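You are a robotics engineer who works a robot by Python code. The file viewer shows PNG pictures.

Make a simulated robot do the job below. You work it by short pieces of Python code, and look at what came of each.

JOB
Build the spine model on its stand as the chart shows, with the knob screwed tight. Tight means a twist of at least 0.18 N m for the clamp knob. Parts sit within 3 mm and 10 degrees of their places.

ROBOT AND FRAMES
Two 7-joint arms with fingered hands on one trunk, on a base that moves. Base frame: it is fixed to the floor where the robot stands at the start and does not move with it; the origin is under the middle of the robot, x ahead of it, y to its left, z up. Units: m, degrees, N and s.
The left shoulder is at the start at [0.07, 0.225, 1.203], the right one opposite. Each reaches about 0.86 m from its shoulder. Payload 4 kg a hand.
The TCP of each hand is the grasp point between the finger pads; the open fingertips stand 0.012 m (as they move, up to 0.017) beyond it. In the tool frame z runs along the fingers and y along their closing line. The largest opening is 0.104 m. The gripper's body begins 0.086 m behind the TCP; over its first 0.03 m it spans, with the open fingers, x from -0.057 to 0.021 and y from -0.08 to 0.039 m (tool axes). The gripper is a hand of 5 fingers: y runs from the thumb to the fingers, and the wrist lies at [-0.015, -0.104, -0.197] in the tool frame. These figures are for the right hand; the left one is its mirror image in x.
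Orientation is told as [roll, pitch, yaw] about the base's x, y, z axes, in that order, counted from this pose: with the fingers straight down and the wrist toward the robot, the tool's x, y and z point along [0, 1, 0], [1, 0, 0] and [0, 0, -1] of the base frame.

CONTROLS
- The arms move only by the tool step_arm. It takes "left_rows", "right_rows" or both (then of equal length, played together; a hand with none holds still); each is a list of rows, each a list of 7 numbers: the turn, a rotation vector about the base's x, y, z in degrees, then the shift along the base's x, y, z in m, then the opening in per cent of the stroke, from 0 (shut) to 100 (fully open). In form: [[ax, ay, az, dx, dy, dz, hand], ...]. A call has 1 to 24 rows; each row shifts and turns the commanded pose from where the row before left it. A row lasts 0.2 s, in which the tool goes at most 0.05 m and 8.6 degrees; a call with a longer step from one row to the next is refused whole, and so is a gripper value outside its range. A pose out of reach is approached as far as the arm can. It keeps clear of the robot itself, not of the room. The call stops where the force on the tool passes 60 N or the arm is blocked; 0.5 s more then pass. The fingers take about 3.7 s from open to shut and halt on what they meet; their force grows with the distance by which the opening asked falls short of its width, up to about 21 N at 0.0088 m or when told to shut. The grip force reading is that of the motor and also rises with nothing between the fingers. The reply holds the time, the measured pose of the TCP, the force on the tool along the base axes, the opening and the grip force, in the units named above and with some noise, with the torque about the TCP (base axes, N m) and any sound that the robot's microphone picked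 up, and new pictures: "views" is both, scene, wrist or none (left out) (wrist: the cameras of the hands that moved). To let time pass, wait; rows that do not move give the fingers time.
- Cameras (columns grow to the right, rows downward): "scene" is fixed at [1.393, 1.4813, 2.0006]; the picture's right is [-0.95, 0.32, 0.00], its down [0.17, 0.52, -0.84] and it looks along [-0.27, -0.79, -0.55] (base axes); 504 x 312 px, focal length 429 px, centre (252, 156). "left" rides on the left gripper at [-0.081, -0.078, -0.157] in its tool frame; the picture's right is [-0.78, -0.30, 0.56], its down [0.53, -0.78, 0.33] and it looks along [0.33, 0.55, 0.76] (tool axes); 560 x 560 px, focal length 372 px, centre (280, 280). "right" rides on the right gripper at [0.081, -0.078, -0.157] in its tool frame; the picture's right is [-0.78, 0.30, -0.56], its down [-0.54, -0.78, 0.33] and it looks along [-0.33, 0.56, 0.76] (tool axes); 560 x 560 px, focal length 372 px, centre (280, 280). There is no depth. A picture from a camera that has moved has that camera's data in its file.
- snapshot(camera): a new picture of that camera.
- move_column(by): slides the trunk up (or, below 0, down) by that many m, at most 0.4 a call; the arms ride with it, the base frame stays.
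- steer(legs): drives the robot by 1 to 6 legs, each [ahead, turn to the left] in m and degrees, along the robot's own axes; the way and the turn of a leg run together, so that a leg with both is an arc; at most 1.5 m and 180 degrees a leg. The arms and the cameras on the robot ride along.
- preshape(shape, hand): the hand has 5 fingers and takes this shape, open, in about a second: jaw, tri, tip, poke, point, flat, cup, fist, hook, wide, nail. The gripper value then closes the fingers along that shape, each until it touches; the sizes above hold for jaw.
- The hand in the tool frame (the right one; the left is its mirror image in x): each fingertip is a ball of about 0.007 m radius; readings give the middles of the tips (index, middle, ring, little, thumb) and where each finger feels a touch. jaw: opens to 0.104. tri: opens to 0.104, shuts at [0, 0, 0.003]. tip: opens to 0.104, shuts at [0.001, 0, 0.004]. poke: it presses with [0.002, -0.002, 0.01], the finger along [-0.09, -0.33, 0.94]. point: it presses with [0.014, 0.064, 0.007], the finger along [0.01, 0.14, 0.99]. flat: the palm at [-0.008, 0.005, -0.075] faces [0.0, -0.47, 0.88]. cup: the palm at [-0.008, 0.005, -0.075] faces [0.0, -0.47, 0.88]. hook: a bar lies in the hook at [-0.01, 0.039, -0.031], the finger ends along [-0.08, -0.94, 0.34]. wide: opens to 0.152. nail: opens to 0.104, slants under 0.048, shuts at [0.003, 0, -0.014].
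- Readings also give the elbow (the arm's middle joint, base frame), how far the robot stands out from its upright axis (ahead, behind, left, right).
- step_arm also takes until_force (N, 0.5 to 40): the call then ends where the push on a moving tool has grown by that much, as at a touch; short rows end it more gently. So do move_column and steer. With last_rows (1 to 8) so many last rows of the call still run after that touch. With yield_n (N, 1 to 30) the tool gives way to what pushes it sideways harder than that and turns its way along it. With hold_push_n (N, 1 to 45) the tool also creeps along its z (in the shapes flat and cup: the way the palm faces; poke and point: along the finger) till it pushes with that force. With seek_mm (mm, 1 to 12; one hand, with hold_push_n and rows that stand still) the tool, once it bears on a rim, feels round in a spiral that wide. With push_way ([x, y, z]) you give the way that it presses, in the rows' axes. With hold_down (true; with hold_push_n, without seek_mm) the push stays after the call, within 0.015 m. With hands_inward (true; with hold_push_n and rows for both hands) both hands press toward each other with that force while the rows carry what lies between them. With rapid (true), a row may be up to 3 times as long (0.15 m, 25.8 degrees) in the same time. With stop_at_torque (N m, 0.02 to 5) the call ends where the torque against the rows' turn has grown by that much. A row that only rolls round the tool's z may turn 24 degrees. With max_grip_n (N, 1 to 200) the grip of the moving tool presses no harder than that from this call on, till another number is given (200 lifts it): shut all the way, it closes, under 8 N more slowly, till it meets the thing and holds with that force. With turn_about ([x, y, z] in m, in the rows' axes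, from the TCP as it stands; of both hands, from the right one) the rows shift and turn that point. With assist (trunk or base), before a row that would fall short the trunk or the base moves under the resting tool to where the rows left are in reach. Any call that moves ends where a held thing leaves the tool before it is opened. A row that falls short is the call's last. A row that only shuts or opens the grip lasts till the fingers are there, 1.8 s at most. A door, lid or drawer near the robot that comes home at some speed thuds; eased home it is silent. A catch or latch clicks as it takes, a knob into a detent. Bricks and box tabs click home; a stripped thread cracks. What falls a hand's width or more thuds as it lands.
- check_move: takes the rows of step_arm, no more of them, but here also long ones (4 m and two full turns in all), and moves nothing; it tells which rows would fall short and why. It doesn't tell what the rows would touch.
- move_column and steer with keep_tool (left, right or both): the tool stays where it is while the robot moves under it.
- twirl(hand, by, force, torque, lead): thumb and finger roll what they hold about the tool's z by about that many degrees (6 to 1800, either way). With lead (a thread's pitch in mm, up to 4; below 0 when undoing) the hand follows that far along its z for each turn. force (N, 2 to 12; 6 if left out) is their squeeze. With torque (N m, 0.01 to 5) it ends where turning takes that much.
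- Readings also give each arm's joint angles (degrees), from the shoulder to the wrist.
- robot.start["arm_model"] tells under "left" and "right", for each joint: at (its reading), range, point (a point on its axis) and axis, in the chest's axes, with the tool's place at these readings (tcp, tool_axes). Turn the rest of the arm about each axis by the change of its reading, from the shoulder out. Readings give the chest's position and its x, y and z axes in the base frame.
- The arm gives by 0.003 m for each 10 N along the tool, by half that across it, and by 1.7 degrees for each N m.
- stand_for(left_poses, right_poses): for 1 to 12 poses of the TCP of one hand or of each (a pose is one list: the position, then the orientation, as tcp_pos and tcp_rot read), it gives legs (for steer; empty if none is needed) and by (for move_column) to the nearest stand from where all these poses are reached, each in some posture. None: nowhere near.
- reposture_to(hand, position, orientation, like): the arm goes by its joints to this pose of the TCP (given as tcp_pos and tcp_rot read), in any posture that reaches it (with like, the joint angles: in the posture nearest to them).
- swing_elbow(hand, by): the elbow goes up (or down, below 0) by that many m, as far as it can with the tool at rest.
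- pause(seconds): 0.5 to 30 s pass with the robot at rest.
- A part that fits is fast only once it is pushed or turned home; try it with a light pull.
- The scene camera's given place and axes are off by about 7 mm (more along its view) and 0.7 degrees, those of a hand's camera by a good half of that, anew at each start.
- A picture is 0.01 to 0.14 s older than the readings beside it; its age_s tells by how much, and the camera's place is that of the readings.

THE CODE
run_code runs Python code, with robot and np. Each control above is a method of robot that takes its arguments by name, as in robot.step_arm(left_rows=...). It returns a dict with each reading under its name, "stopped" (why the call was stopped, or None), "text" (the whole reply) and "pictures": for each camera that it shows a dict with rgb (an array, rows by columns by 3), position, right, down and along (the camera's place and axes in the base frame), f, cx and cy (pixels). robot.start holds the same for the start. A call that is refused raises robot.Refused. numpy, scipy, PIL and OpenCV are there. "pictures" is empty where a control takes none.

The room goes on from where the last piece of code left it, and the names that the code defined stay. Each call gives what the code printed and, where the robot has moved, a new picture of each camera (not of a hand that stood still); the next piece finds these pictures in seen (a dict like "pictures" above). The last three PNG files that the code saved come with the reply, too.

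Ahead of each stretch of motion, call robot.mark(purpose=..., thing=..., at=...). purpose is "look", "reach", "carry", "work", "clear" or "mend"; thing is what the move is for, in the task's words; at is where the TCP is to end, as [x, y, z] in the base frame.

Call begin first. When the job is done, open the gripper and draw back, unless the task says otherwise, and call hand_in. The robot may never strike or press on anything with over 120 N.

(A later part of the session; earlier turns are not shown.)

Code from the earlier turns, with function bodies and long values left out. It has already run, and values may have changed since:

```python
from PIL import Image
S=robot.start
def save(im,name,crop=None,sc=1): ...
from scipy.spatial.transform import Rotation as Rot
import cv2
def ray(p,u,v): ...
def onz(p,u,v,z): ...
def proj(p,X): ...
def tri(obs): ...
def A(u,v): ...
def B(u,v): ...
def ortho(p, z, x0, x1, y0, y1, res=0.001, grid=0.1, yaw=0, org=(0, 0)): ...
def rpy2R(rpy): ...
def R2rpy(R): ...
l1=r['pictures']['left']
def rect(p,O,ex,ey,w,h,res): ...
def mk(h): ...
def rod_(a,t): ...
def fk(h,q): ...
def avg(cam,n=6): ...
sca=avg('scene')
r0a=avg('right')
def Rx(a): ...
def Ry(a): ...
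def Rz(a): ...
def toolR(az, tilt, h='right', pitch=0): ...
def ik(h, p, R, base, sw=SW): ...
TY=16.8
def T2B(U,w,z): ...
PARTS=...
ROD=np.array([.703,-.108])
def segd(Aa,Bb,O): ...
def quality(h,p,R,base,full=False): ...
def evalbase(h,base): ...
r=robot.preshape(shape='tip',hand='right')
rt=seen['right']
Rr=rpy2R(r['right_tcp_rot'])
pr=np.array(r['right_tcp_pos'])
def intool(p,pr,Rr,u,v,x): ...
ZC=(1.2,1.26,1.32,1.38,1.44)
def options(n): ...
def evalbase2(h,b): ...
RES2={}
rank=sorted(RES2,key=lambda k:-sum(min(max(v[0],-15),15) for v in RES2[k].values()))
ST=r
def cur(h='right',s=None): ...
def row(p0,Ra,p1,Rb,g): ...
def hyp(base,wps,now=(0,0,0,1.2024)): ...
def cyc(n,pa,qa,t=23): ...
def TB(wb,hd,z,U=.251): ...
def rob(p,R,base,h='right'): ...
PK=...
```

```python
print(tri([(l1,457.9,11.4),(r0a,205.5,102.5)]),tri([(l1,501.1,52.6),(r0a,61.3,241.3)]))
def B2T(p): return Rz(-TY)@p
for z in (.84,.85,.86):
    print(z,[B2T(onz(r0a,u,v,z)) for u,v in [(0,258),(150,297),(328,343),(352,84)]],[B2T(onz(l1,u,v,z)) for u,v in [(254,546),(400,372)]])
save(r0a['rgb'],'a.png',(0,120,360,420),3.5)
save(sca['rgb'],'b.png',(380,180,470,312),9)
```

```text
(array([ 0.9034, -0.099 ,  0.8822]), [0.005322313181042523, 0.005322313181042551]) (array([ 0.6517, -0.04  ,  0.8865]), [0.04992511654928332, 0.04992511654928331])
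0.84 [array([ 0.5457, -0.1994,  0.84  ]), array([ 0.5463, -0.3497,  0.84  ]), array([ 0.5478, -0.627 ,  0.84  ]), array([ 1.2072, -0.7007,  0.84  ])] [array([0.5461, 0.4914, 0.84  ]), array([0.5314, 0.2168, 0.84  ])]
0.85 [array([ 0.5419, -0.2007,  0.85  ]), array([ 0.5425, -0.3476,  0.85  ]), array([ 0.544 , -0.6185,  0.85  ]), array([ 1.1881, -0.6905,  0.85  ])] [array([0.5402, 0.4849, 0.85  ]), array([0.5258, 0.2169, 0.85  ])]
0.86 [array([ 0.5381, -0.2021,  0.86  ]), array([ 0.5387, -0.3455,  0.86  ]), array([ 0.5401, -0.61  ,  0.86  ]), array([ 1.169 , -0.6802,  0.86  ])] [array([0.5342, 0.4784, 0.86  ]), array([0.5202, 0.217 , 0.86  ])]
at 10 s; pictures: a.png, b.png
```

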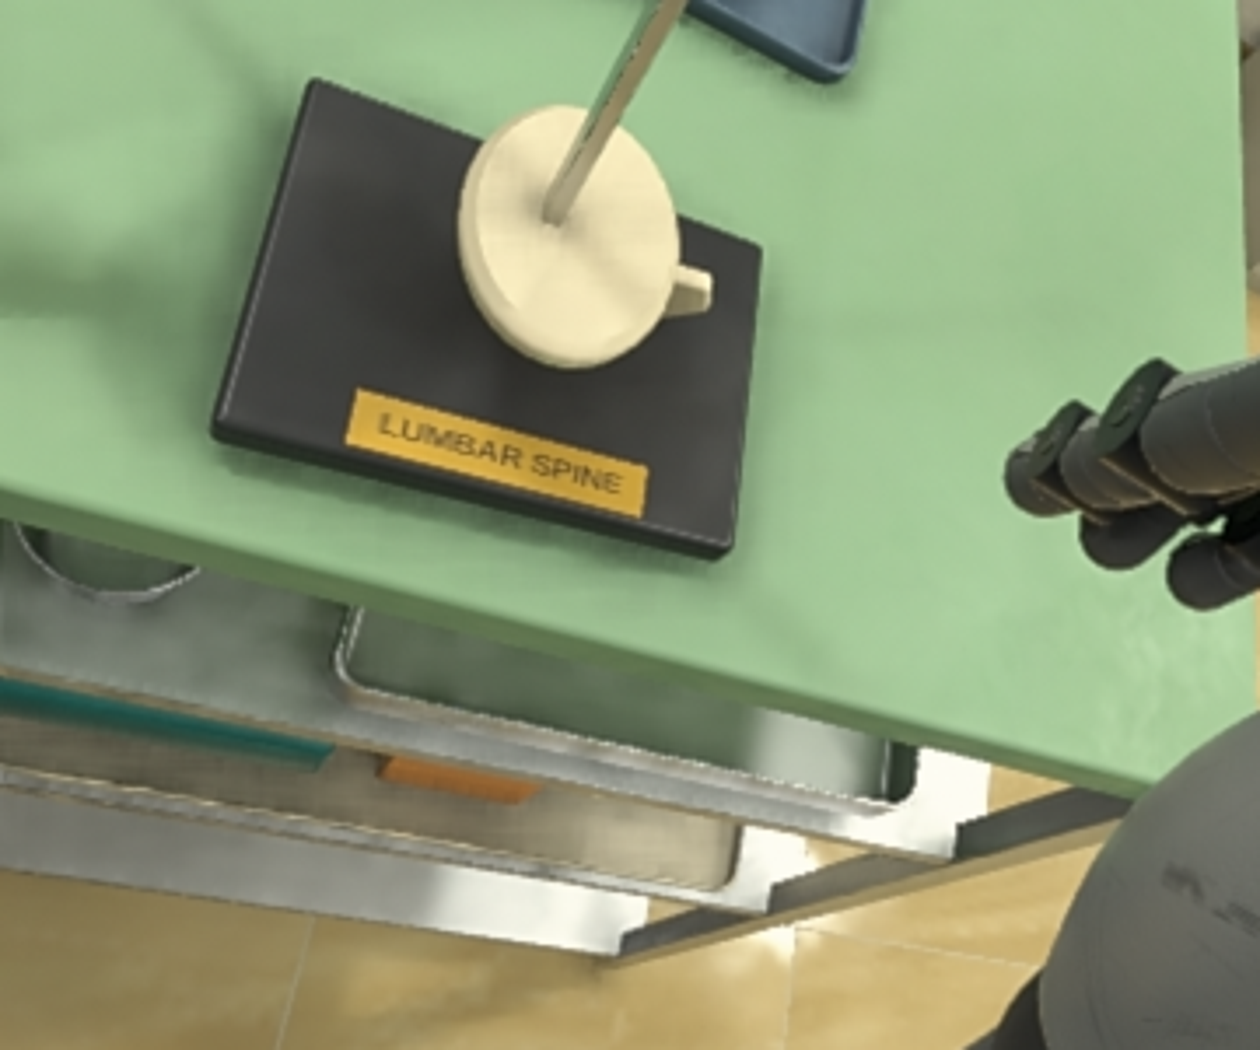

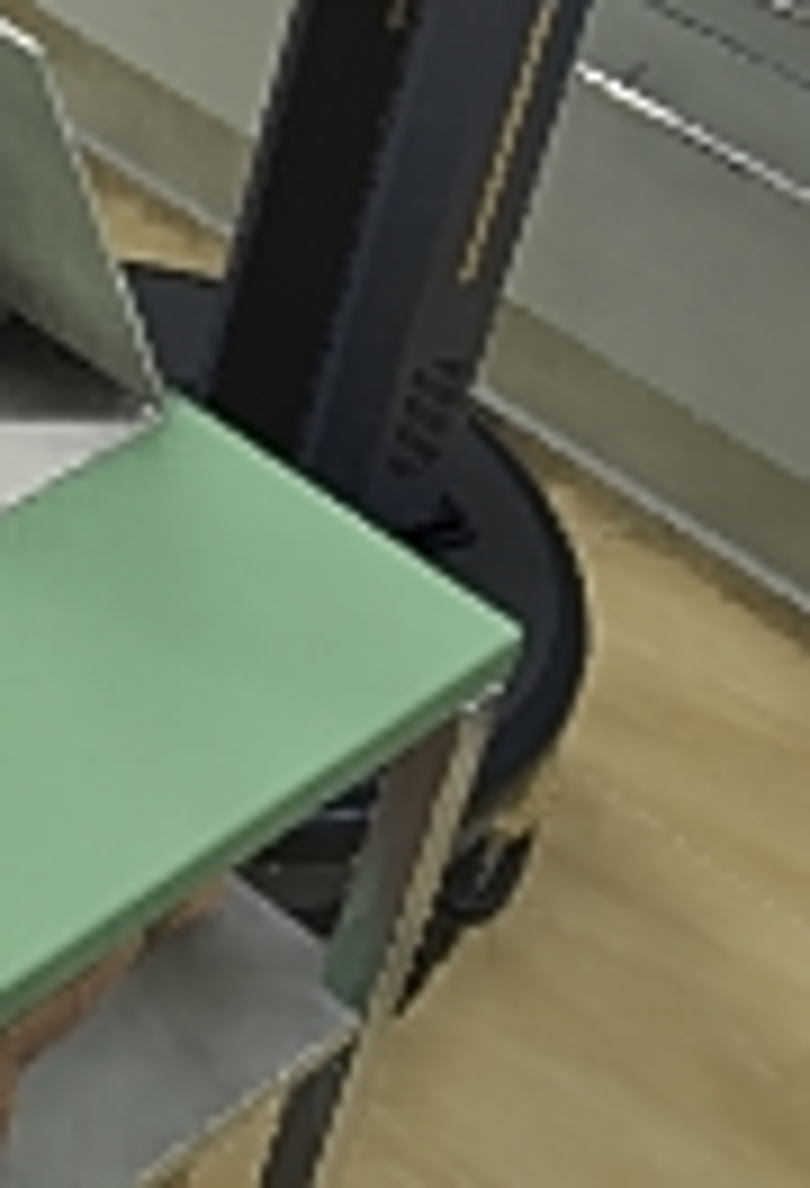

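```python
PIC={}
def keep(name,s=None,n=4,cam='right'):
    s=s or ST
    p=avg(cam,n);p['tcp'],p['R']=cur(cam,s);p['tips']=np.array(s[cam+'_fingertips']);PIC[name]=p;return p
r0a['tcp'],r0a['R']=cur('right',S);PIC['r0']=r0a
def brief(s,h='right'):
    ks=['time_s',h+'_tcp_pos',h+'_tcp_rot',h+'_force',h+'_torque',h+'_grip_width',h+'_gripper_force',h+'_joint angles',h+'_elbow','chest position','robot x, y, heading']
    print('stopped:',s['stopped'],'|',' | '.join(f"{k.replace(h+'_','')} {s.get(k)}" for k in ks))
    print('  tips',s[h+'_fingertips'][0],s[h+'_fingertips'][4],{k:v for k,v in s.items() if k not in S and not k.startswith('left')})
robot.mark(purpose="reach",thing="first disc",at=[0.922,-0.09,0.87])
ST=robot.move_column(by=0.19);brief(ST);keep('r1')
ST=robot.steer(legs=[[0.25,0],[0,33]]);brief(ST);keep('r2');print(ST['chest axes'],ST['stands out'])
save(PIC['r1']['rgb'],'a.png',None,2)
```

```text
stopped: None | time_s 13.1 | tcp_pos [0.5197, -0.2185, 1.3031] | tcp_rot [0.0, 0.1, -0.1] | force [1.1, 0.0, -0.6] | torque [0.03, -0.01, -0.02] | grip_width 0.0976 | gripper_force 0.1 | joint angles [81.8, 53.9, -58.8, 118.9, 64.6, -95.4, 56.7] | elbow [0.2789, -0.4793, 1.3726] | chest position [0.0005, -0.0002, 1.3926] | robot x, y, heading [0.0037, 0.0027, 0.1]
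  tips [0.0002, 0.0576, 0.0025] [0.0005, -0.0601, 0.0017] {}
stopped: None | time_s 18.3 | tcp_pos [0.7973, 0.1077, 1.3041] | tcp_rot [-0.1, 0.0, 33.7] | force [0.3, 0.6, -0.3] | torque [0.01, 0.01, -0.03] | grip_width 0.0976 | gripper_force 0.0 | joint angles [81.8, 53.9, -58.6, 118.9, 64.7, -95.5, 56.6] | elbow [0.7416, -0.2492, 1.3726] | chest position [0.2448, 0.0009, 1.3915] | robot x, y, heading [0.2473, 0.0027, 33.5]
  tips [0.0002, 0.0576, 0.0025] [0.0005, -0.0601, 0.0017] {}
[[0.8312, 0.556, 0.0], [-0.556, 0.8312, -0.0006], [-0.0003, 0.0005, 1.0]] [0.585, 0.27, 0.582, 0.557]
at 20 s; pictures: scene, right, left, a.png
```

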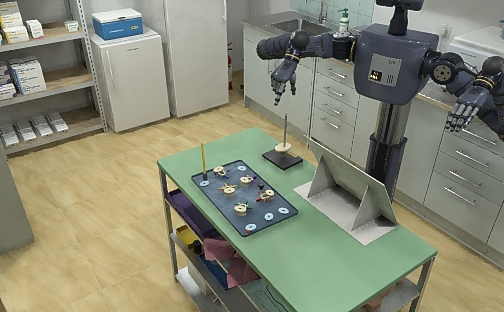

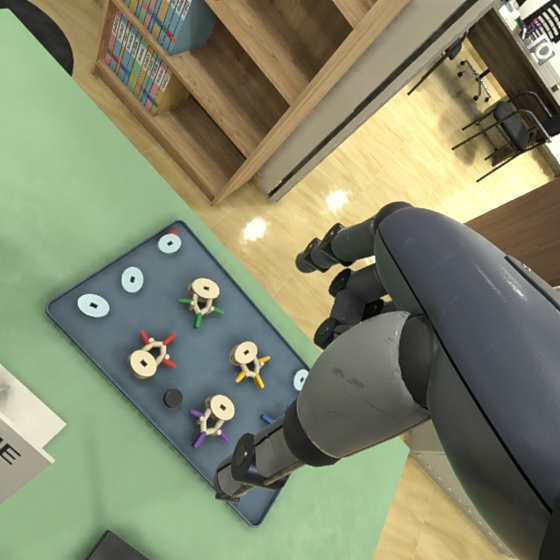

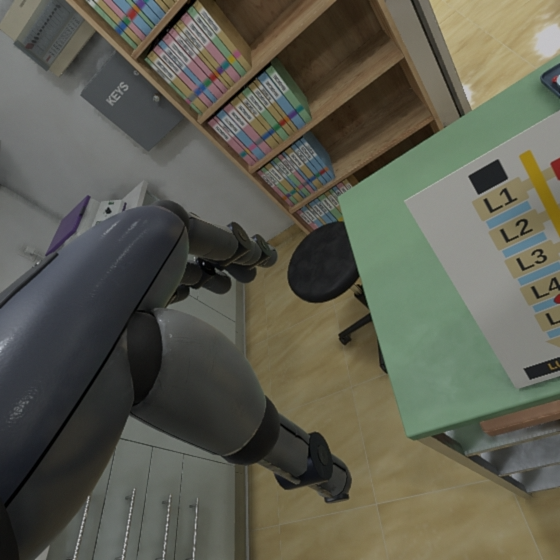

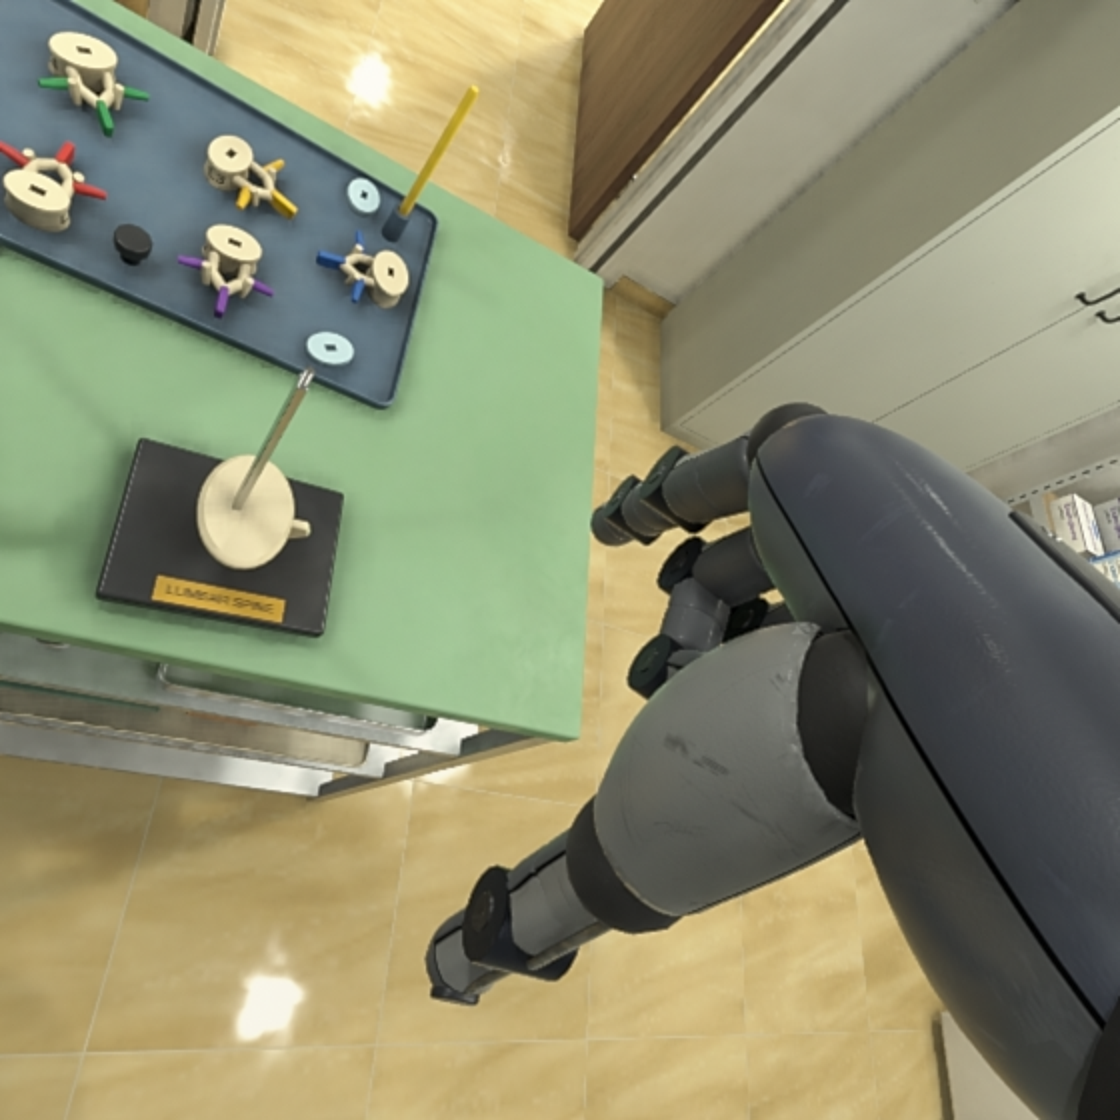

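```python
from scipy import ndimage as ndi
from scipy.optimize import least_squares
def hole(p,u,v,rad=5):
    g=p['rgb'].astype(float).mean(2);yy,xx=np.mgrid[:g.shape[0],:g.shape[1]]+0.5
    for it in range(4):
        m=(xx-u)**2+(yy-v)**2<rad**2;hi=np.percentile(g[m],75);w=np.clip(hi-g-0.2*(hi-g[m].min()),0,0.6*(hi-g[m].min()))*m
        u,v=(w*xx).sum()/w.sum(),(w*yy).sum()/w.sum()
    return float(u),float(v)
OB={}
def addh(pic,d,rad=5):
    for n,(u,v) in d.items(): OB.setdefault(n,{})[pic]=hole(PIC[pic],u,v,rad)
addh('r0',{'purple':(146.7,29.5),'blue':(239.5,61.2),'d2':(220.5,18)},5.5)
addh('r1',{'green':(42,25),'red':(19,95),'yellow':(115.5,76.5),'purple':(117,121.5),'blue':(195.5,136),'d2':(182,97.5),'d1':(165.5,174)})
addh('r2',{'green':(203.5,288),'red':(143.5,363),'yellow':(246,353),'purple':(222,407),'d2':(301.5,380),'d3':(93,306),'d4':(133,279.5),'dr':(170,243)})
for n,o in OB.items():
    if len(o)>1: print(n,*tri([(PIC[k],*uv) for k,uv in o.items()]))
def mosaic(items,name,half=20,sc=10,cols=4):
    tiles=[]
    for it in items:
        p,u,v=it[:3];p=PIC[p] if isinstance(p,str) else p;u0,v0=int(round(u))-half,int(round(v))-half
        t=np.array(Image.fromarray(p['rgb'].astype(np.uint8)).crop((u0,v0,u0+2*half,v0+2*half)).resize((2*half*sc,)*2,Image.BICUBIC))
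        cv2.putText(t,f'{u0},{v0}',(2,14),0,0.5,(255,0,255),1)
        for a,b in [(u,v)]+[tuple(x) for x in (it[3] if len(it)>3 else [])]: cv2.circle(t,(int((a-u0)*sc),int((b-v0)*sc)),2,(255,0,0),-1)
        tiles.append(t)
    while len(tiles)%cols: tiles.append(np.zeros_like(tiles[0]))
    save(np.vstack([np.hstack(tiles[i:i+cols]) for i in range(0,len(tiles),cols)]),name)
mosaic([('r0',239.5,30.5),('r1',154,186),('r0',158,182),('r1',118.5,253),('r0',102,231),('r1',78.5,287.5),('r0',183,267.5),('r1',141,311)],'a.png',16,10)
save(ortho(PIC['r2'],0.87,0.80,1.14,-0.44,0.08,0.0004,0.05,yaw=16.8),'b.png')
```

```text
purple [0.9386 0.0162 0.8935] [0.0009755686350468822, 0.00021386387025496958, 0.0011018056219860102]
blue [ 1.029  -0.1004  0.8942] [0.0002354210950279248, 0.00023542109502792076]
d2 [ 1.1103 -0.0363  0.8828] [0.0038739394567117347, 0.003044967255069675, 0.006904336895983955]
green [1.0158 0.2008 0.8917] [0.0007393809905811244, 0.0007393809905812208]
red [0.8643 0.1376 0.8911] [0.0005806914723999059, 0.0005806914724000317]
yellow [1.0243 0.0693 0.8937] [0.0007031310220097052, 0.000703131022010101]
at 20 s; pictures: a.png, b.png
```

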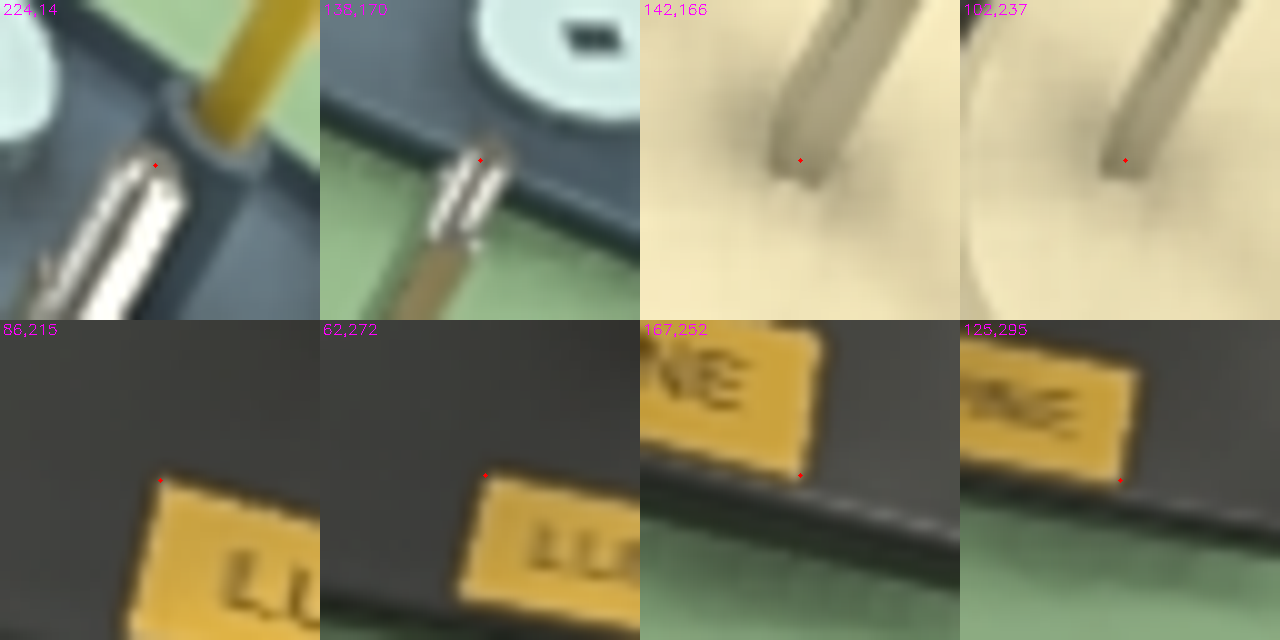

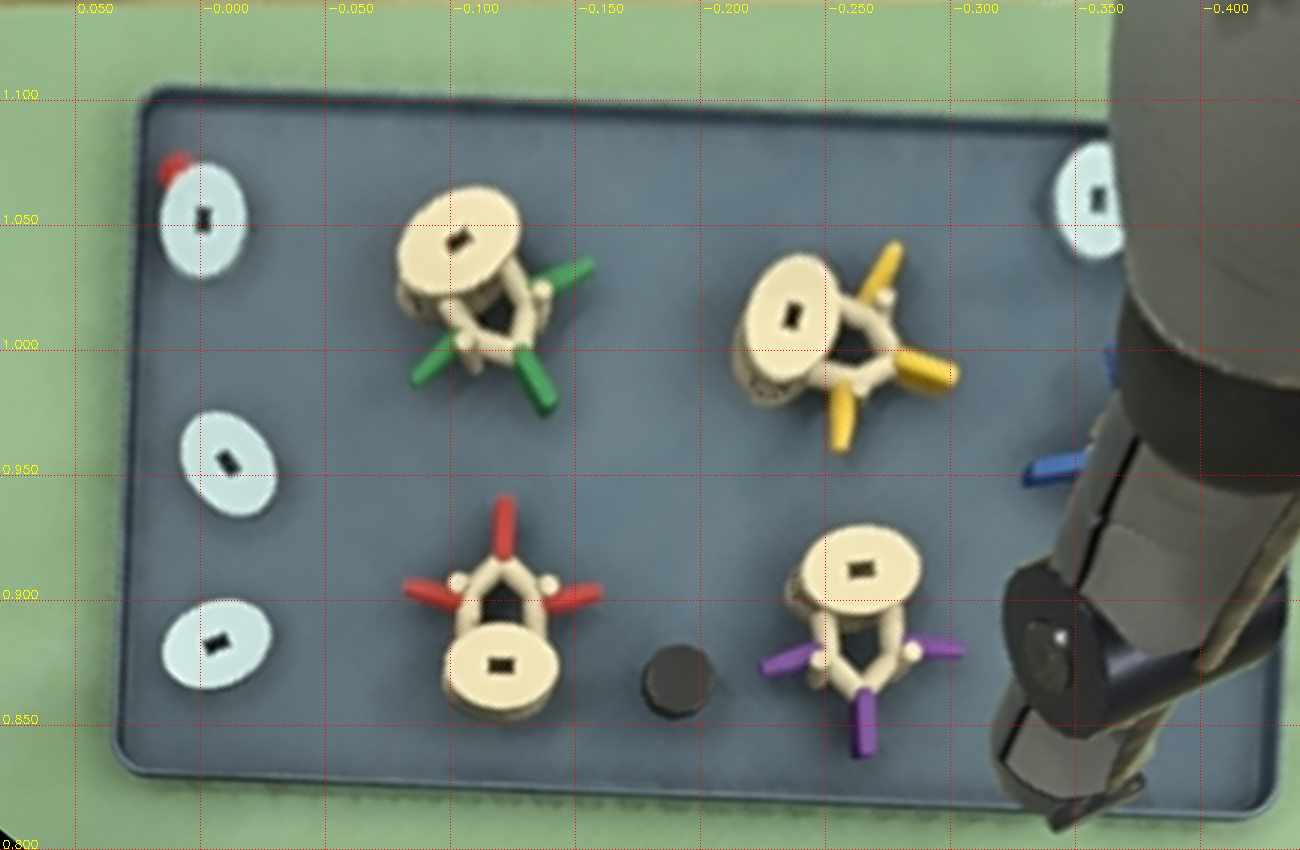

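```python
del OB['d2']['r2']
OB['plateFL']={'r0':(102,231),'r1':(78.5,287.3)};OB['plateNR']={'r0':(183.3,268.2),'r1':(141,311.5)}
OB['plateNL']={'r0':(98.5,247.2),'r1':(75.7,299.8)};OB['plateFR']={'r0':(185.3,254.0),'r1':(142.8,300)}
OB['rodtop']={'r0':(239.8,30.5),'r1':(154.7,185.2)};OB['rodbase']={'r0':(158.2,180.6),'r1':(118.6,252.6)}
XYZ={}
for n,o in OB.items():
    if len(o)>1: XYZ[n],e=tri([(PIC[k],*uv) for k,uv in o.items()]);print(n,XYZ[n],np.round(e,4))
d=XYZ['plateFL']+XYZ['plateNL']-XYZ['plateFR']-XYZ['plateNR'];print('stand yaw',np.degrees(np.arctan2(d[1],d[0]))-90)
def samp(g,uv): return ndi.map_coordinates(g,[uv[...,1]-.5,uv[...,0]-.5],order=3,mode='nearest')
def face(p,c,rmin=.012,rmax=.031,N=None,thr=12,ab=None,chan=None,mask=None):
    g=p['rgb'].astype(float).mean(2) if chan is None else p['rgb'].astype(float)@np.array(chan)
    N=np.eye(3) if N is None else N
    th=np.radians(np.arange(0,360,3));rr=np.arange(rmin,rmax,.0001);D=np.stack([np.cos(th),np.sin(th),0*th],1)
    I=samp(g,proj(p,c+(rr[None,:,None]*D[:,None])@N.T));pts=[]
    for i in range(len(th)):
        base=np.median(I[i,:15]);k=np.nonzero(I[i]<base-thr)[0]
        if len(k)==0: continue
        gr=-np.gradient(I[i]);j=max(k[0]-3,1)
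        while j<len(gr)-2 and gr[j+1]>gr[j]: j+=1
        while j>1 and gr[j-1]>gr[j]: j-=1
        if mask is None or mask(np.degrees(th[i])): pts.append(rr[j]*D[i,:2])
    pts=np.array(pts)*1000
    def res(x):
        a,b=ab if ab else x[3:5]
        q=(pts-x[:2])@Rz(x[2])[:2,:2];rho=np.hypot(q[:,0]/a,q[:,1]/b);return (1-1/rho)*np.hypot(*q.T)
    best=min((least_squares(res,[0,0,a0]+([] if ab else [23,17]),loss='cauchy',f_scale=.15) for a0 in (-60,0,60)),key=lambda s:s.cost)
    x=np.r_[best.x,ab if ab else []]
    if x[3]<x[4]: x[2]+=90;x[[3,4]]=x[[4,3]]
    inl=np.abs(res(best.x))<.35;cc=c+N@np.r_[x[:2]/1000,0]
    return dict(c=cc,ang=(x[2]+90)%180-90,ab=x[3:5],n=int(inl.sum()),uv=proj(p,c+np.c_[pts[inl]/1000,np.zeros(inl.sum())]@N.T),cuv=tuple(proj(p,cc)))
for n in ['d1','d2','d3','d4','dr','blue','green','yellow','purple','red']:
    for k,uv in OB[n].items():
        f=face(PIC[k],onz(PIC[k],*uv,.873 if n[0]=='d' else .893));print(n,k,f['c'],round(f['ang'],1),f['ab'].round(1),f['n'],(np.array(f['cuv'])-uv).round(2))
```

```text
purple [0.9386 0.0162 0.8935] [0.001  0.0002 0.0011]
blue [ 1.029  -0.1004  0.8942] [0.0002 0.0002]
d2 [ 1.1115 -0.0336  0.8788] [0.0003 0.0003]
green [1.0158 0.2008 0.8917] [0.0007 0.0007]
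red [0.8643 0.1376 0.8911] [0.0006 0.0006]
yellow [1.0243 0.0693 0.8937] [0.0007 0.0007]
plateFL [ 0.6491 -0.0948  0.8716] [0.0006 0.0006]
plateNR [ 0.6642 -0.1899  0.8706] [0.0001 0.0001]
plateNL [ 0.6315 -0.1018  0.8693] [0.0006 0.0006]
plateFR [ 0.6821 -0.1832  0.8713] [0.0001 0.0001]
rodtop [ 0.6929 -0.1123  1.1264] [0.0004 0.0004]
rodbase [ 0.6977 -0.1143  0.94  ] [0.0005 0.0005]
stand yaw 20.416275367618056
d1 r1 [ 0.9211 -0.0971  0.873 ] -43.6 [22.6 16.9] 95 [0.08 0.14]
d2 r0 [ 1.1213 -0.0318  0.873 ] 14.6 [23.4 16.9] 100 [-0.02  0.03]
d2 r1 [ 1.1183 -0.0329  0.873 ] 15.5 [23.2 16.9] 96 [ 0.03 -0.  ]
d3 r2 [0.846  0.2483 0.873 ] -50.3 [22.2 16.7] 112 [0.05 0.02]
d4 r2 [0.9161 0.2646 0.873 ] 53.5 [22.3 16.7] 113 [0.06 0.02]
dr r2 [1.0059 0.3022 0.873 ] 12.7 [22.4 17. ] 105 [-0.04 -0.05]
blue r0 [ 1.031  -0.1003  0.893 ] 22.3 [26.8 18.9] 59 [0.14 0.12]
blue r1 [ 1.0301 -0.1009  0.893 ] 24.7 [27.  18.6] 95 [0.09 0.19]
green r1 [1.0137 0.2003 0.893 ] -36.6 [25.1 17.9] 99 [-0.08 -0.  ]
green r2 [1.0157 0.2001 0.893 ] -39.6 [25.2 18.1] 84 [0.03 0.02]
yellow r1 [1.0238 0.0698 0.893 ] 0.7 [24.5 17.1] 100 [-0.17  0.09]
yellow r2 [1.025  0.0685 0.893 ] 0.7 [24.2 17.6] 89 [-0.08  0.2 ]
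purple r0 [0.9383 0.0172 0.893 ] -63.2 [22.5 17.1] 88 [-0.12 -0.06]
purple r1 [0.9387 0.0161 0.893 ] -64.4 [22.7 17. ] 97 [0.04 0.05]
purple r2 [0.9395 0.0152 0.893 ] -68.5 [22.7 16.9] 103 [-0.04  0.02]
red r1 [0.8625 0.137  0.893 ] -70.4 [21.3 16.5] 88 [-0.06 -0.07]
red r2 [0.8643 0.137  0.893 ] -74.3 [21.7 16.5] 88 [0.15 0.02]
at 20 s; pictures: none, as the robot has not moved
```

```python
from scipy.interpolate import PchipInterpolator
for k,p in PIC.items(): print(k,p['sd'],p['R'].T@(p['position']-p['tcp']),p['R'].T@p['along'])
def azt(R):
    e=R2rpy(R);return e[2],e[0],e[1]
CMD=dict(p=np.array(ST['right_tcp_pos']),az=33.7,t=0.,pi=0.,g=100.)
def sync():
    p,R=cur();a,t,pi=azt(R);a+=360*round((CMD['az']-a)/360);CMD.update(p=p,az=a,t=t,pi=pi)
def base_now():
    c=ST['chest position'];a=ST['chest axes'][0];return (c[0],c[1],np.degrees(np.arctan2(a[1],a[0])),c[2])
def plan(wps,v=0.04,w=7.5,ease=True,nmin=1):
    X=[np.r_[CMD['p'],CMD['az'],CMD['t'],CMD['pi'],CMD['g']]]
    for d in wps:
        x=X[-1].copy()
        if 'p' in d: x[:3]=d['p']
        if 'dp' in d: x[:3]+=d['dp']
        for i,k in enumerate(('az','t','pi','g')):
            if k in d: x[3+i]=d[k]
        X.append(x)
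    X=np.array(X);cost=lambda X:np.maximum(np.maximum(np.linalg.norm(np.diff(X[:,:3],axis=0),axis=1)/v,np.linalg.norm(np.diff(X[:,3:6],axis=0),axis=1)/w),1e-7)
    s=np.r_[0,np.cumsum(cost(X))];F=PchipInterpolator(s,X,axis=0);ss=np.linspace(0,s[-1],600);c=np.r_[0,np.cumsum(cost(F(ss)))]
    n=max(nmin,int(np.ceil(c[-1]+(1 if ease and c[-1]>1 else 0))));wt=np.ones(n)
    if ease and n>2: wt[0]=wt[-1]=.5
    Y=F(np.interp(np.r_[0,np.cumsum(wt)]/wt.sum()*c[-1],c,ss));Y[-1]=X[-1]
    Rs=[toolR(y[3],y[4],'right',y[5]) for y in Y]
    return [row(Y[i,:3],Rs[i],Y[i+1,:3],Rs[i+1],np.clip(Y[i+1,6],0,100)) for i in range(n)],Y,Rs
def swivel():
    p,R=cur();sw=np.radians(np.arange(-30,181,1.));o=ik('right',p,R,base_now(),sw)
    return None if o is None else int(round(np.degrees(sw[np.linalg.norm(o[2]-ST['right_elbow'],axis=1).argmin()])))
def check(wps,**k):
    rows,Y,Rs=plan(wps,**k);cl=[]
    for y,R in zip(Y,Rs):
        f=quality('right',y[:3],R,base_now(),True);cl.append(f[[6,8,10,12],9] if f is not None else [-9]*4)
    idx=np.unique(np.linspace(0,len(rows),min(len(rows),24)+1).round().astype(int))
    rr=[row(Y[a,:3],Rs[a],Y[b,:3],Rs[b],np.clip(Y[b,6],0,100)) for a,b in zip(idx[:-1],idx[1:])]
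    t=robot.check_move(right_rows=rr)['text'].split('right fingertips')[0].strip()
    print(len(rows),'rows; arm clearance at swivel 40/60/80/100',np.min(cl,0).round(3),'now',swivel(),'|',t)
    return t.startswith('every row is in reach')
def go(wps,v=0.04,w=7.5,ease=True,nmin=1,tail=0,quiet=False,**kw):
    global ST
    rows,Y,Rs=plan(wps,v,w,ease,nmin);rows+=[[0,0,0,0,0,0,rows[-1][6]]]*tail
    nch=int(np.ceil(len(rows)/24));sz=int(np.ceil(len(rows)/nch))
    for i in range(0,len(rows),sz):
        ST=robot.step_arm(right_rows=rows[i:i+sz],**kw)
        if ST['stopped']: break
    y=Y[-1];CMD.update(p=y[:3].copy(),az=y[3],t=y[4],pi=y[5],g=float(np.clip(y[6],0,100)))
    e=np.array(ST['right_tcp_pos'])-CMD['p']
    if not quiet: brief(ST);print('  err mm',(e*1000).round(1),'swivel',swivel())
    if ST['stopped']: sync()
    return ST
ROD=np.array([.696,-.113])
OBS=np.array([[ROD[0],ROD[1],z] for z in np.arange(.93,1.131,.02)]+[[1.105,-.066,z] for z in np.arange(.9,1.071,.02)]+[T2B(.714,w,1.125) for w in np.arange(-.10,.33,.03)]+[T2B(.714-.148*t,-.10,1.125-.265*t) for t in np.arange(0,1,.1)])
w=[dict(p=[.905,-.06,1.12],az=44,t=18,g=70),dict(p=[.920,-.097,.945],az=46,t=23,g=52)]
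if check(w):
    go(w);keep('d1h');save(PIC['d1h']['rgb'],'a.png',None,2)
```

```text
r0 [0. 0. 0.] [ 0.0802 -0.0772 -0.1575] [-0.3343  0.5541  0.7624]
r1 [0.0002 0.0001 0.0001] [ 0.081  -0.0804 -0.1575] [-0.3332  0.5575  0.7603]
r2 [0.0007 0.0007 0.0007] [ 0.0796 -0.078  -0.1576] [-0.3326  0.5567  0.7613]
13 rows; arm clearance at swivel 40/60/80/100 [0.09  0.128 0.147 0.16 ] now 72 | every row is in reach
stopped: None | time_s 25.0 | tcp_pos [0.9221, -0.0987, 0.944] | tcp_rot [23.0, -0.1, 45.9] | force [0.1, -0.5, -0.2] | torque [-0.06, -0.02, -0.01] | grip_width 0.047 | gripper_force 0.0 | joint angles [32.9, 66.8, -59.1, 64.4, 131.1, -39.3, -44.2] | elbow [0.6674, -0.3456, 1.2764] | chest position [0.2464, -0.0007, 1.3913] | robot x, y, heading [0.2473, 0.0027, 33.5]
  tips [0.0001, 0.0287, 0.0039] [-0.0001, -0.0313, 0.0029] {"right joints allow a turn about the tool's z of": [10.0, -40.0]}
  err mm [ 2.1 -1.7 -1. ] swivel 101
at 25 s; pictures: scene, right, a.png
```

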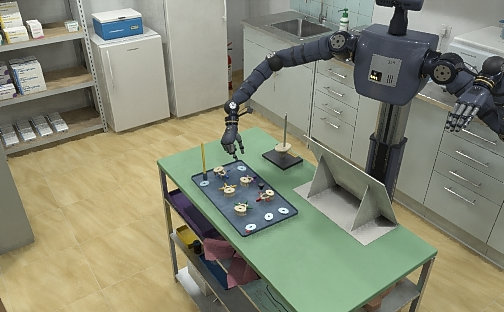

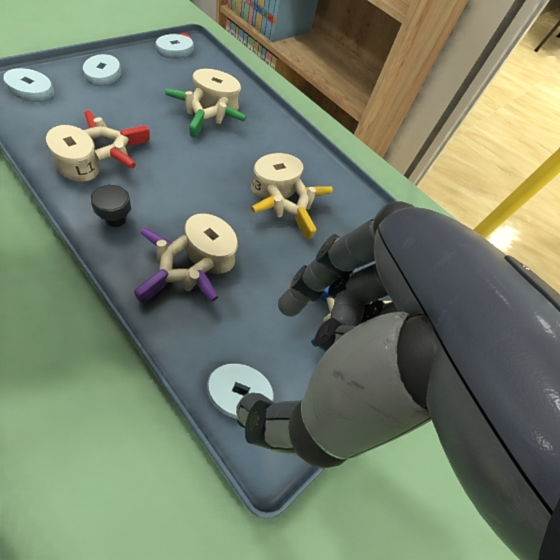

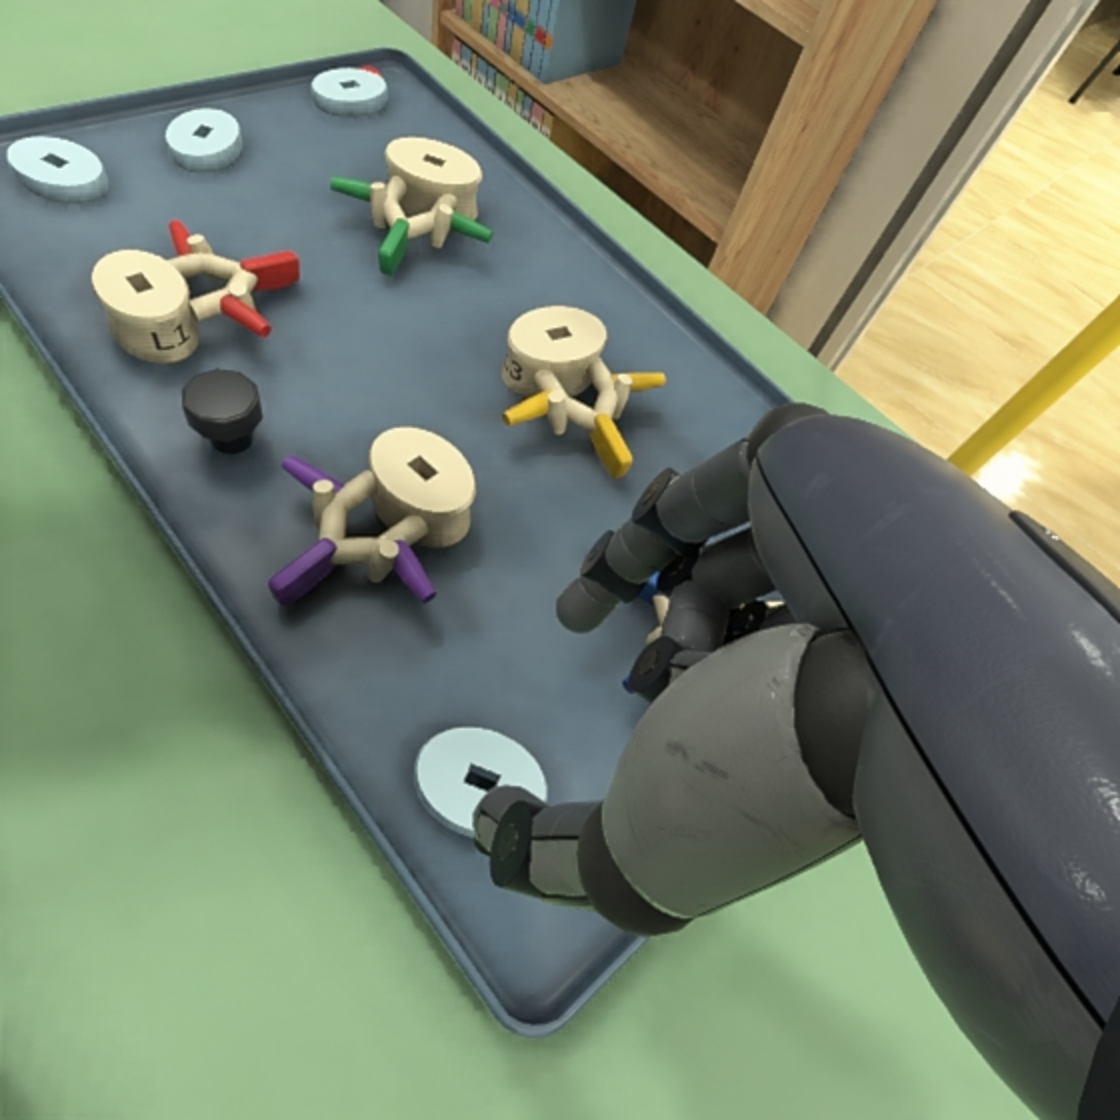

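```python
old=PIC['d1h']['position'].copy();keep('d1h');print(old,PIC['d1h']['position'],PIC['d1h']['sd'])
p=S['pictures']['right'];Rs_=rpy2R(S['right_tcp_rot']);print(Rs_.T@(p['position']-S['right_tcp_pos']),Rs_.T@np.c_[p['right'],p['down'],p['along']])
p=S['pictures']['left'];Rs_=rpy2R(S['left_tcp_rot']);print(Rs_.T@(p['position']-S['left_tcp_pos']),Rs_.T@np.c_[p['right'],p['down'],p['along']])
p=PIC['d1h'];print(p['R'].T@(p['position']-p['tcp']),p['R'].T@np.c_[p['right'],p['down'],p['along']])
addh('d1h',{'d3':(27.5,80.5),'d4':(102,66),'dr':(174.5,42.5),'green':(217,80),'yellow':(279.5,166.5)},8.5)
addh('d1h',{'dr':(174.5,42.5)},6.5)
addh('d1h',{'red':(70,141.5),'purple':(211.5,234)},12)
def camR(p): 
    U,_,Vt=np.linalg.svd(np.c_[p['right'],p['down'],p['along']]);return U@Vt
MOUNT=np.zeros(6)
def cor(p,m=None,dp=0):
    m=MOUNT if m is None else m
    if isinstance(p,str): p=PIC[p]
    Rc=camR(p);q=dict(p);q['position']=p['position']+Rc@m[3:]+dp;Rn=Rc@Rot.from_rotvec(m[:3]).as_matrix()
    q['right'],q['down'],q['along']=Rn.T;return q
f=face(PIC['d1h'],onz(PIC['d1h'],241,389,.875));OB['d1']['d1h']=f['cuv'];print(f['c'],f['ang'],f['ab'],f['n'])
PSD={'r1':.001,'r2':.001};OSD={'rodtop':.7,'rodbase':.7}
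def BA(verbose=True):
    global MOUNT,DP
    ns=[n for n in OB if len(OB[n])>1];ps=sorted({k for n in ns for k in OB[n]})
    x0=np.r_[MOUNT,np.zeros(3*len(ps)),np.concatenate([tri([(cor(k),*uv) for k,uv in OB[n].items()])[0] for n in ns])]
    def res(x):
        dp=x[6:6+3*len(ps)].reshape(-1,3);X=dict(zip(ns,x[6+3*len(ps):].reshape(-1,3)));C={k:cor(k,x[:6],d) for k,d in zip(ps,dp)}
        o=[x[:3]/np.radians(.4),x[3:6]/.004]+[d/PSD.get(k,.0004) for k,d in zip(ps,dp)]
        o+=[(X['rodtop']-X['rodbase'])[:2]/.0005]
        for n in ns:
            for k,uv in OB[n].items(): o.append((proj(C[k],X[n])-uv)/OSD.get(n,.25))
        return np.concatenate(o+EXTRA(x[:6],X))
    s=least_squares(res,x0,x_scale=.001,loss='soft_l1',f_scale=2);MOUNT=s.x[:6];cov=np.sqrt(np.diag(np.linalg.inv(s.jac.T@s.jac)))
    DP=dict(zip(ps,s.x[6:6+3*len(ps)].reshape(-1,3)));XYZ.update(zip(ns,s.x[6+3*len(ps):].reshape(-1,3)))
    print('cost',s.cost,len(s.fun)-len(x0),'mount',np.degrees(MOUNT[:3]),MOUNT[3:]*1000,'sd',np.degrees(cov[:3]),cov[3:6]*1000)
    if verbose:
        print({k:(v*1000).round(1) for k,v in DP.items()})
        for n,c in zip(ns,cov[6+3*len(ps):].reshape(-1,3)): print(n,XYZ[n],(c*1000).round(1))
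EXTRA=lambda m,X:[]
BA()
tp=PIC['d1h']['tcp']+PIC['d1h']['tips']@PIC['d1h']['R'].T
mosaic([('d1h',290,304,np.r_[proj(PIC['d1h'],tp),proj(cor('d1h'),tp)]),('d1h',241,389,f['uv']),('d1h',111,205)],'a.png',40,6,3)
print(proj(PIC['d1h'],tp)[[0,4]],proj(cor('d1h'),tp)[[0,4]])
```

```text
[ 0.8578 -0.1472  1.1215] [ 0.8578 -0.1472  1.1215] [0. 0. 0.]
[ 0.0806 -0.0771 -0.1578] [[-0.7759 -0.536  -0.3328]
 [ 0.2974 -0.776   0.5564]
 [-0.5564  0.3327  0.7614]]
[-0.0841 -0.0786 -0.1567] [[-0.7747  0.5359  0.3356]
 [-0.2958 -0.7762  0.5566]
 [ 0.5588  0.332   0.7598]]
[ 0.0808 -0.0793 -0.1587] [[-0.7772 -0.5329 -0.3347]
 [ 0.2957 -0.7787  0.5533]
 [-0.5554  0.3311  0.7627]]
[ 0.9115 -0.0984  0.875 ] -45.56667382257567 [22.1315 16.4978] 88
cost 5.400677440976691 28 mount [-0.5951 -0.5311  0.3123] [2.7428 0.0419 2.4691] sd [0.1337 0.1907 0.1541] [3.1362 2.6403 2.4942]
{'d1h': array([0.1, 0.1, 0. ]), 'r0': array([-0. ,  0.1, -0. ]), 'r1': array([-0.1, -0.7,  0.4]), 'r2': array([-0.3, -0.2, -0.5])}
purple [0.9334 0.0124 0.8911] [2.8 2.3 3. ]
blue [ 1.022  -0.1046  0.8909] [4.3 2.7 3.9]
d2 [ 1.1051 -0.0386  0.8745] [4.5 3.  3.9]
green [1.0105 0.196  0.8903] [2.8 2.3 3. ]
red [0.8596 0.1342 0.891 ] [2.5 1.9 2.9]
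yellow [1.0185 0.0652 0.8909] [2.9 2.5 3. ]
d1 [ 0.911  -0.1003  0.8753] [2.9 2.4 3.4]
d3 [0.8411 0.2448 0.8745] [2.4 1.8 2.8]
d4 [0.9104 0.2603 0.8742] [2.5 2.  2.9]
dr [0.9991 0.2965 0.874 ] [2.7 2.2 2.9]
plateFL [ 0.6414 -0.097   0.8802] [3.2 2.  5. ]
plateNR [ 0.6553 -0.19    0.8788] [3.4 2.4 4.9]
plateNL [ 0.6236 -0.1038  0.8793] [3.2 2.  5.4]
plateFR [ 0.6731 -0.1836  0.8787] [3.4 2.4 4.7]
rodtop [ 0.6905 -0.116   1.1252] [3.1 2.1 3.5]
rodbase [ 0.6905 -0.1163  0.9444] [3.1 2.1 4.2]
[[287.7566 302.5624]
 [253.434  404.6324]] [[286.4844 298.845 ]
 [251.44   402.071 ]]
at 25 s; pictures: a.png
```

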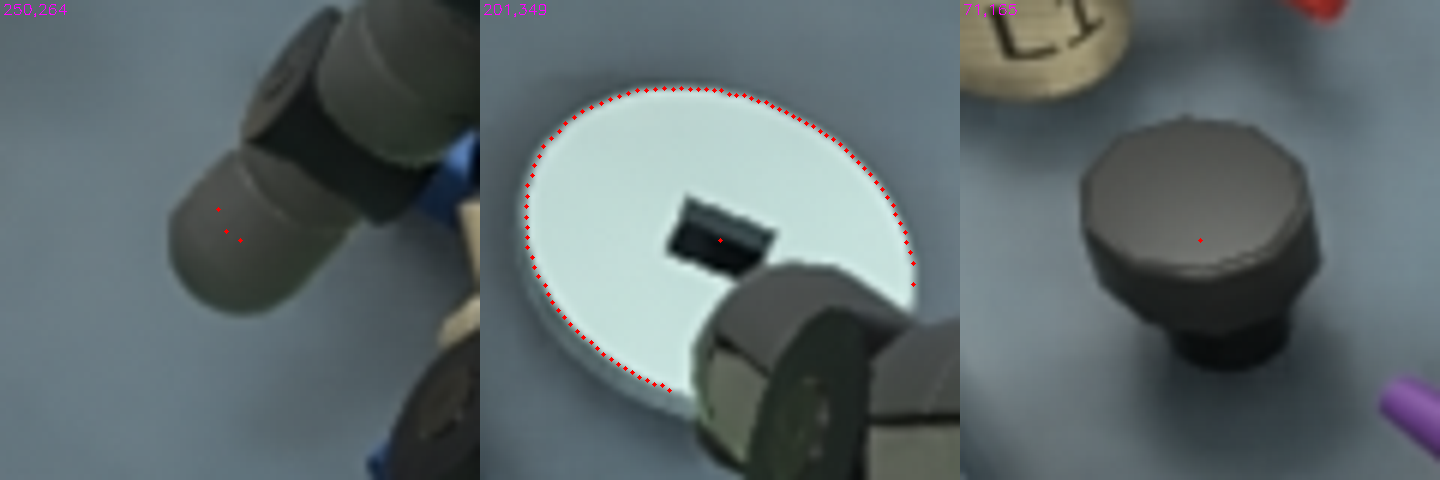

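```python
print(seen['right']['position'],seen['right']['age_s'])
a=robot.snapshot(camera='right')['pictures']['right'];b=robot.snapshot(camera='right')['pictures']['right']
print(a['position'],b['position'],a['age_s'],b['age_s'],np.std(a['rgb'].astype(float)-b['rgb']))
for i in range(2):
    ST=robot.pause(seconds=0.5);pp,RR=cur();a=robot.snapshot(camera='right')['pictures']['right']
    print(ST['time_s'],pp,ST['right_tcp_rot'],ST['chest position'],a['position'],RR.T@(a['position']-pp),RR.T@a['along'],ST['right_force'],ST['right_torque'],ST['right_fingertips'][0],ST['right_fingertips'][4])
```

```text
[ 0.8578 -0.1472  1.1215] 0.123
[ 0.8578 -0.1472  1.1215] [ 0.8578 -0.1472  1.1215] 0.123 0.123 1.1330966167529632
25.6 [ 0.922  -0.0992  0.9444] [23.0, 0.0, 45.9] [0.2464, -0.0007, 1.3912] [ 0.8581 -0.1472  1.1213] [ 0.0806 -0.0789 -0.158 ] [-0.3348  0.5545  0.7619] [0.2, 0.2, 0.1] [0.01, 0.0, 0.01] [0.0002, 0.033, 0.0039] [-0.0006, -0.035, 0.0031]
26.1 [ 0.9221 -0.099   0.9444] [23.2, 0.0, 45.9] [0.2465, -0.0008, 1.3912] [ 0.8583 -0.1471  1.1213] [ 0.081  -0.0789 -0.1577] [-0.3373  0.5546  0.7606] [1.0, 0.1, 0.1] [0.0, 0.0, 0.0] [0.0002, 0.033, 0.0039] [-0.0006, -0.035, 0.0031]
at 26 s; pictures: scene, right
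```

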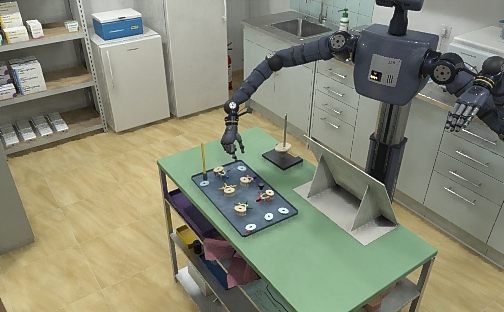

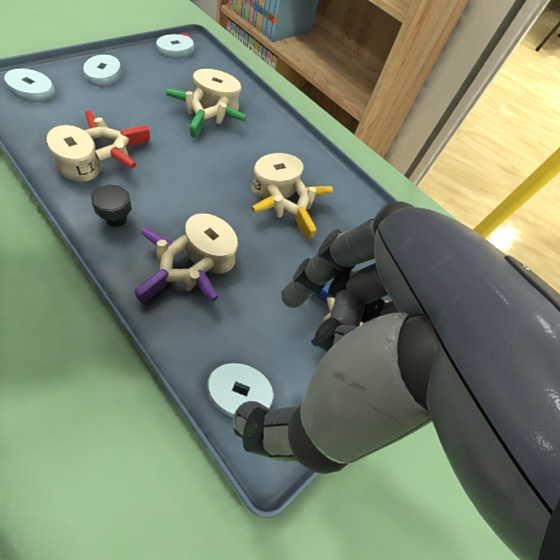

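```python
keep('d1h')
addh('d1h',{'d3':(27.5,80.5),'d4':(102,66),'green':(217,80),'yellow':(279.5,166.5)},8.5)
addh('d1h',{'dr':(174.5,42.5)},6.5)
addh('d1h',{'red':(70,141.5),'purple':(211.5,234)},12)
f=face(PIC['d1h'],onz(PIC['d1h'],241,389,.875));OB['d1']['d1h']=f['cuv'];print(f['c'],f['ang'],f['ab'],f['n'],ST['right_grip_width'])
EXTRA=lambda m,X:[np.diff([X[n][2] for n in('d1','d2','d3','d4','dr') if n in X])/.0002]
BA()
tp=PIC['d1h']['tcp']+PIC['d1h']['tips']@PIC['d1h']['R'].T
mosaic([('d1h',294,296,np.r_[proj(PIC['d1h'],tp),proj(cor('d1h'),tp)]),('d1h',250,420,np.r_[proj(PIC['d1h'],tp),proj(cor('d1h'),tp)])],'a.png',30,11,2)
print(proj(PIC['d1h'],tp)[[0,4]],proj(cor('d1h'),tp)[[0,4]])
save(PIC['d1h']['rgb'],'b.png',(0,20,260,320),4.5)
```

```text
[ 0.9121 -0.0982  0.875 ] -45.50376814507166 [22.1173 16.4594] 96 0.054
cost 6.038754513598257 32 mount [-0.5404 -0.6621  0.2461] [ 1.8463 -0.5008  3.9101] sd [0.1267 0.147  0.1434] [3.0437 2.6052 2.3221]
{'d1h': array([0. , 0.1, 0. ]), 'r0': array([-0. ,  0.1, -0. ]), 'r1': array([-0. , -1. ,  0.2]), 'r2': array([ 0.1, -0.1, -0.3])}
purple [0.9335 0.0144 0.8896] [2.7 2.  2.9]
blue [ 1.022  -0.1023  0.8894] [4.1 2.5 3.6]
d2 [ 1.1049 -0.0362  0.873 ] [3.3 2.5 2.8]
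green [1.0102 0.1982 0.8889] [2.7 2.1 2.9]
red [0.8595 0.1361 0.8895] [2.4 1.7 2.8]
yellow [1.0186 0.0674 0.8893] [2.8 2.2 2.9]
d1 [ 0.9114 -0.0981  0.873 ] [2.8 2.1 2.8]
d3 [0.8409 0.2468 0.8729] [2.3 1.7 2.8]
d4 [0.9102 0.2622 0.8729] [2.4 1.8 2.8]
dr [0.9988 0.2984 0.8728] [2.6 2.1 2.8]
plateFL [ 0.6416 -0.0955  0.8792] [3.  1.9 5. ]
plateNR [ 0.6557 -0.1884  0.8777] [3.2 2.3 4.8]
plateNL [ 0.6239 -0.1024  0.8783] [3.  1.9 5.3]
plateFR [ 0.6735 -0.182   0.8775] [3.3 2.3 4.7]
rodtop [ 0.6909 -0.1147  1.1237] [3.  2.  3.3]
rodbase [ 0.691  -0.1149  0.943 ] [3. 2. 4.]
[[289.4673 296.6541]
 [250.9821 413.5276]] [[290.6742 294.3061]
 [251.2663 413.7035]]
at 26 s; pictures: a.png, b.png
```

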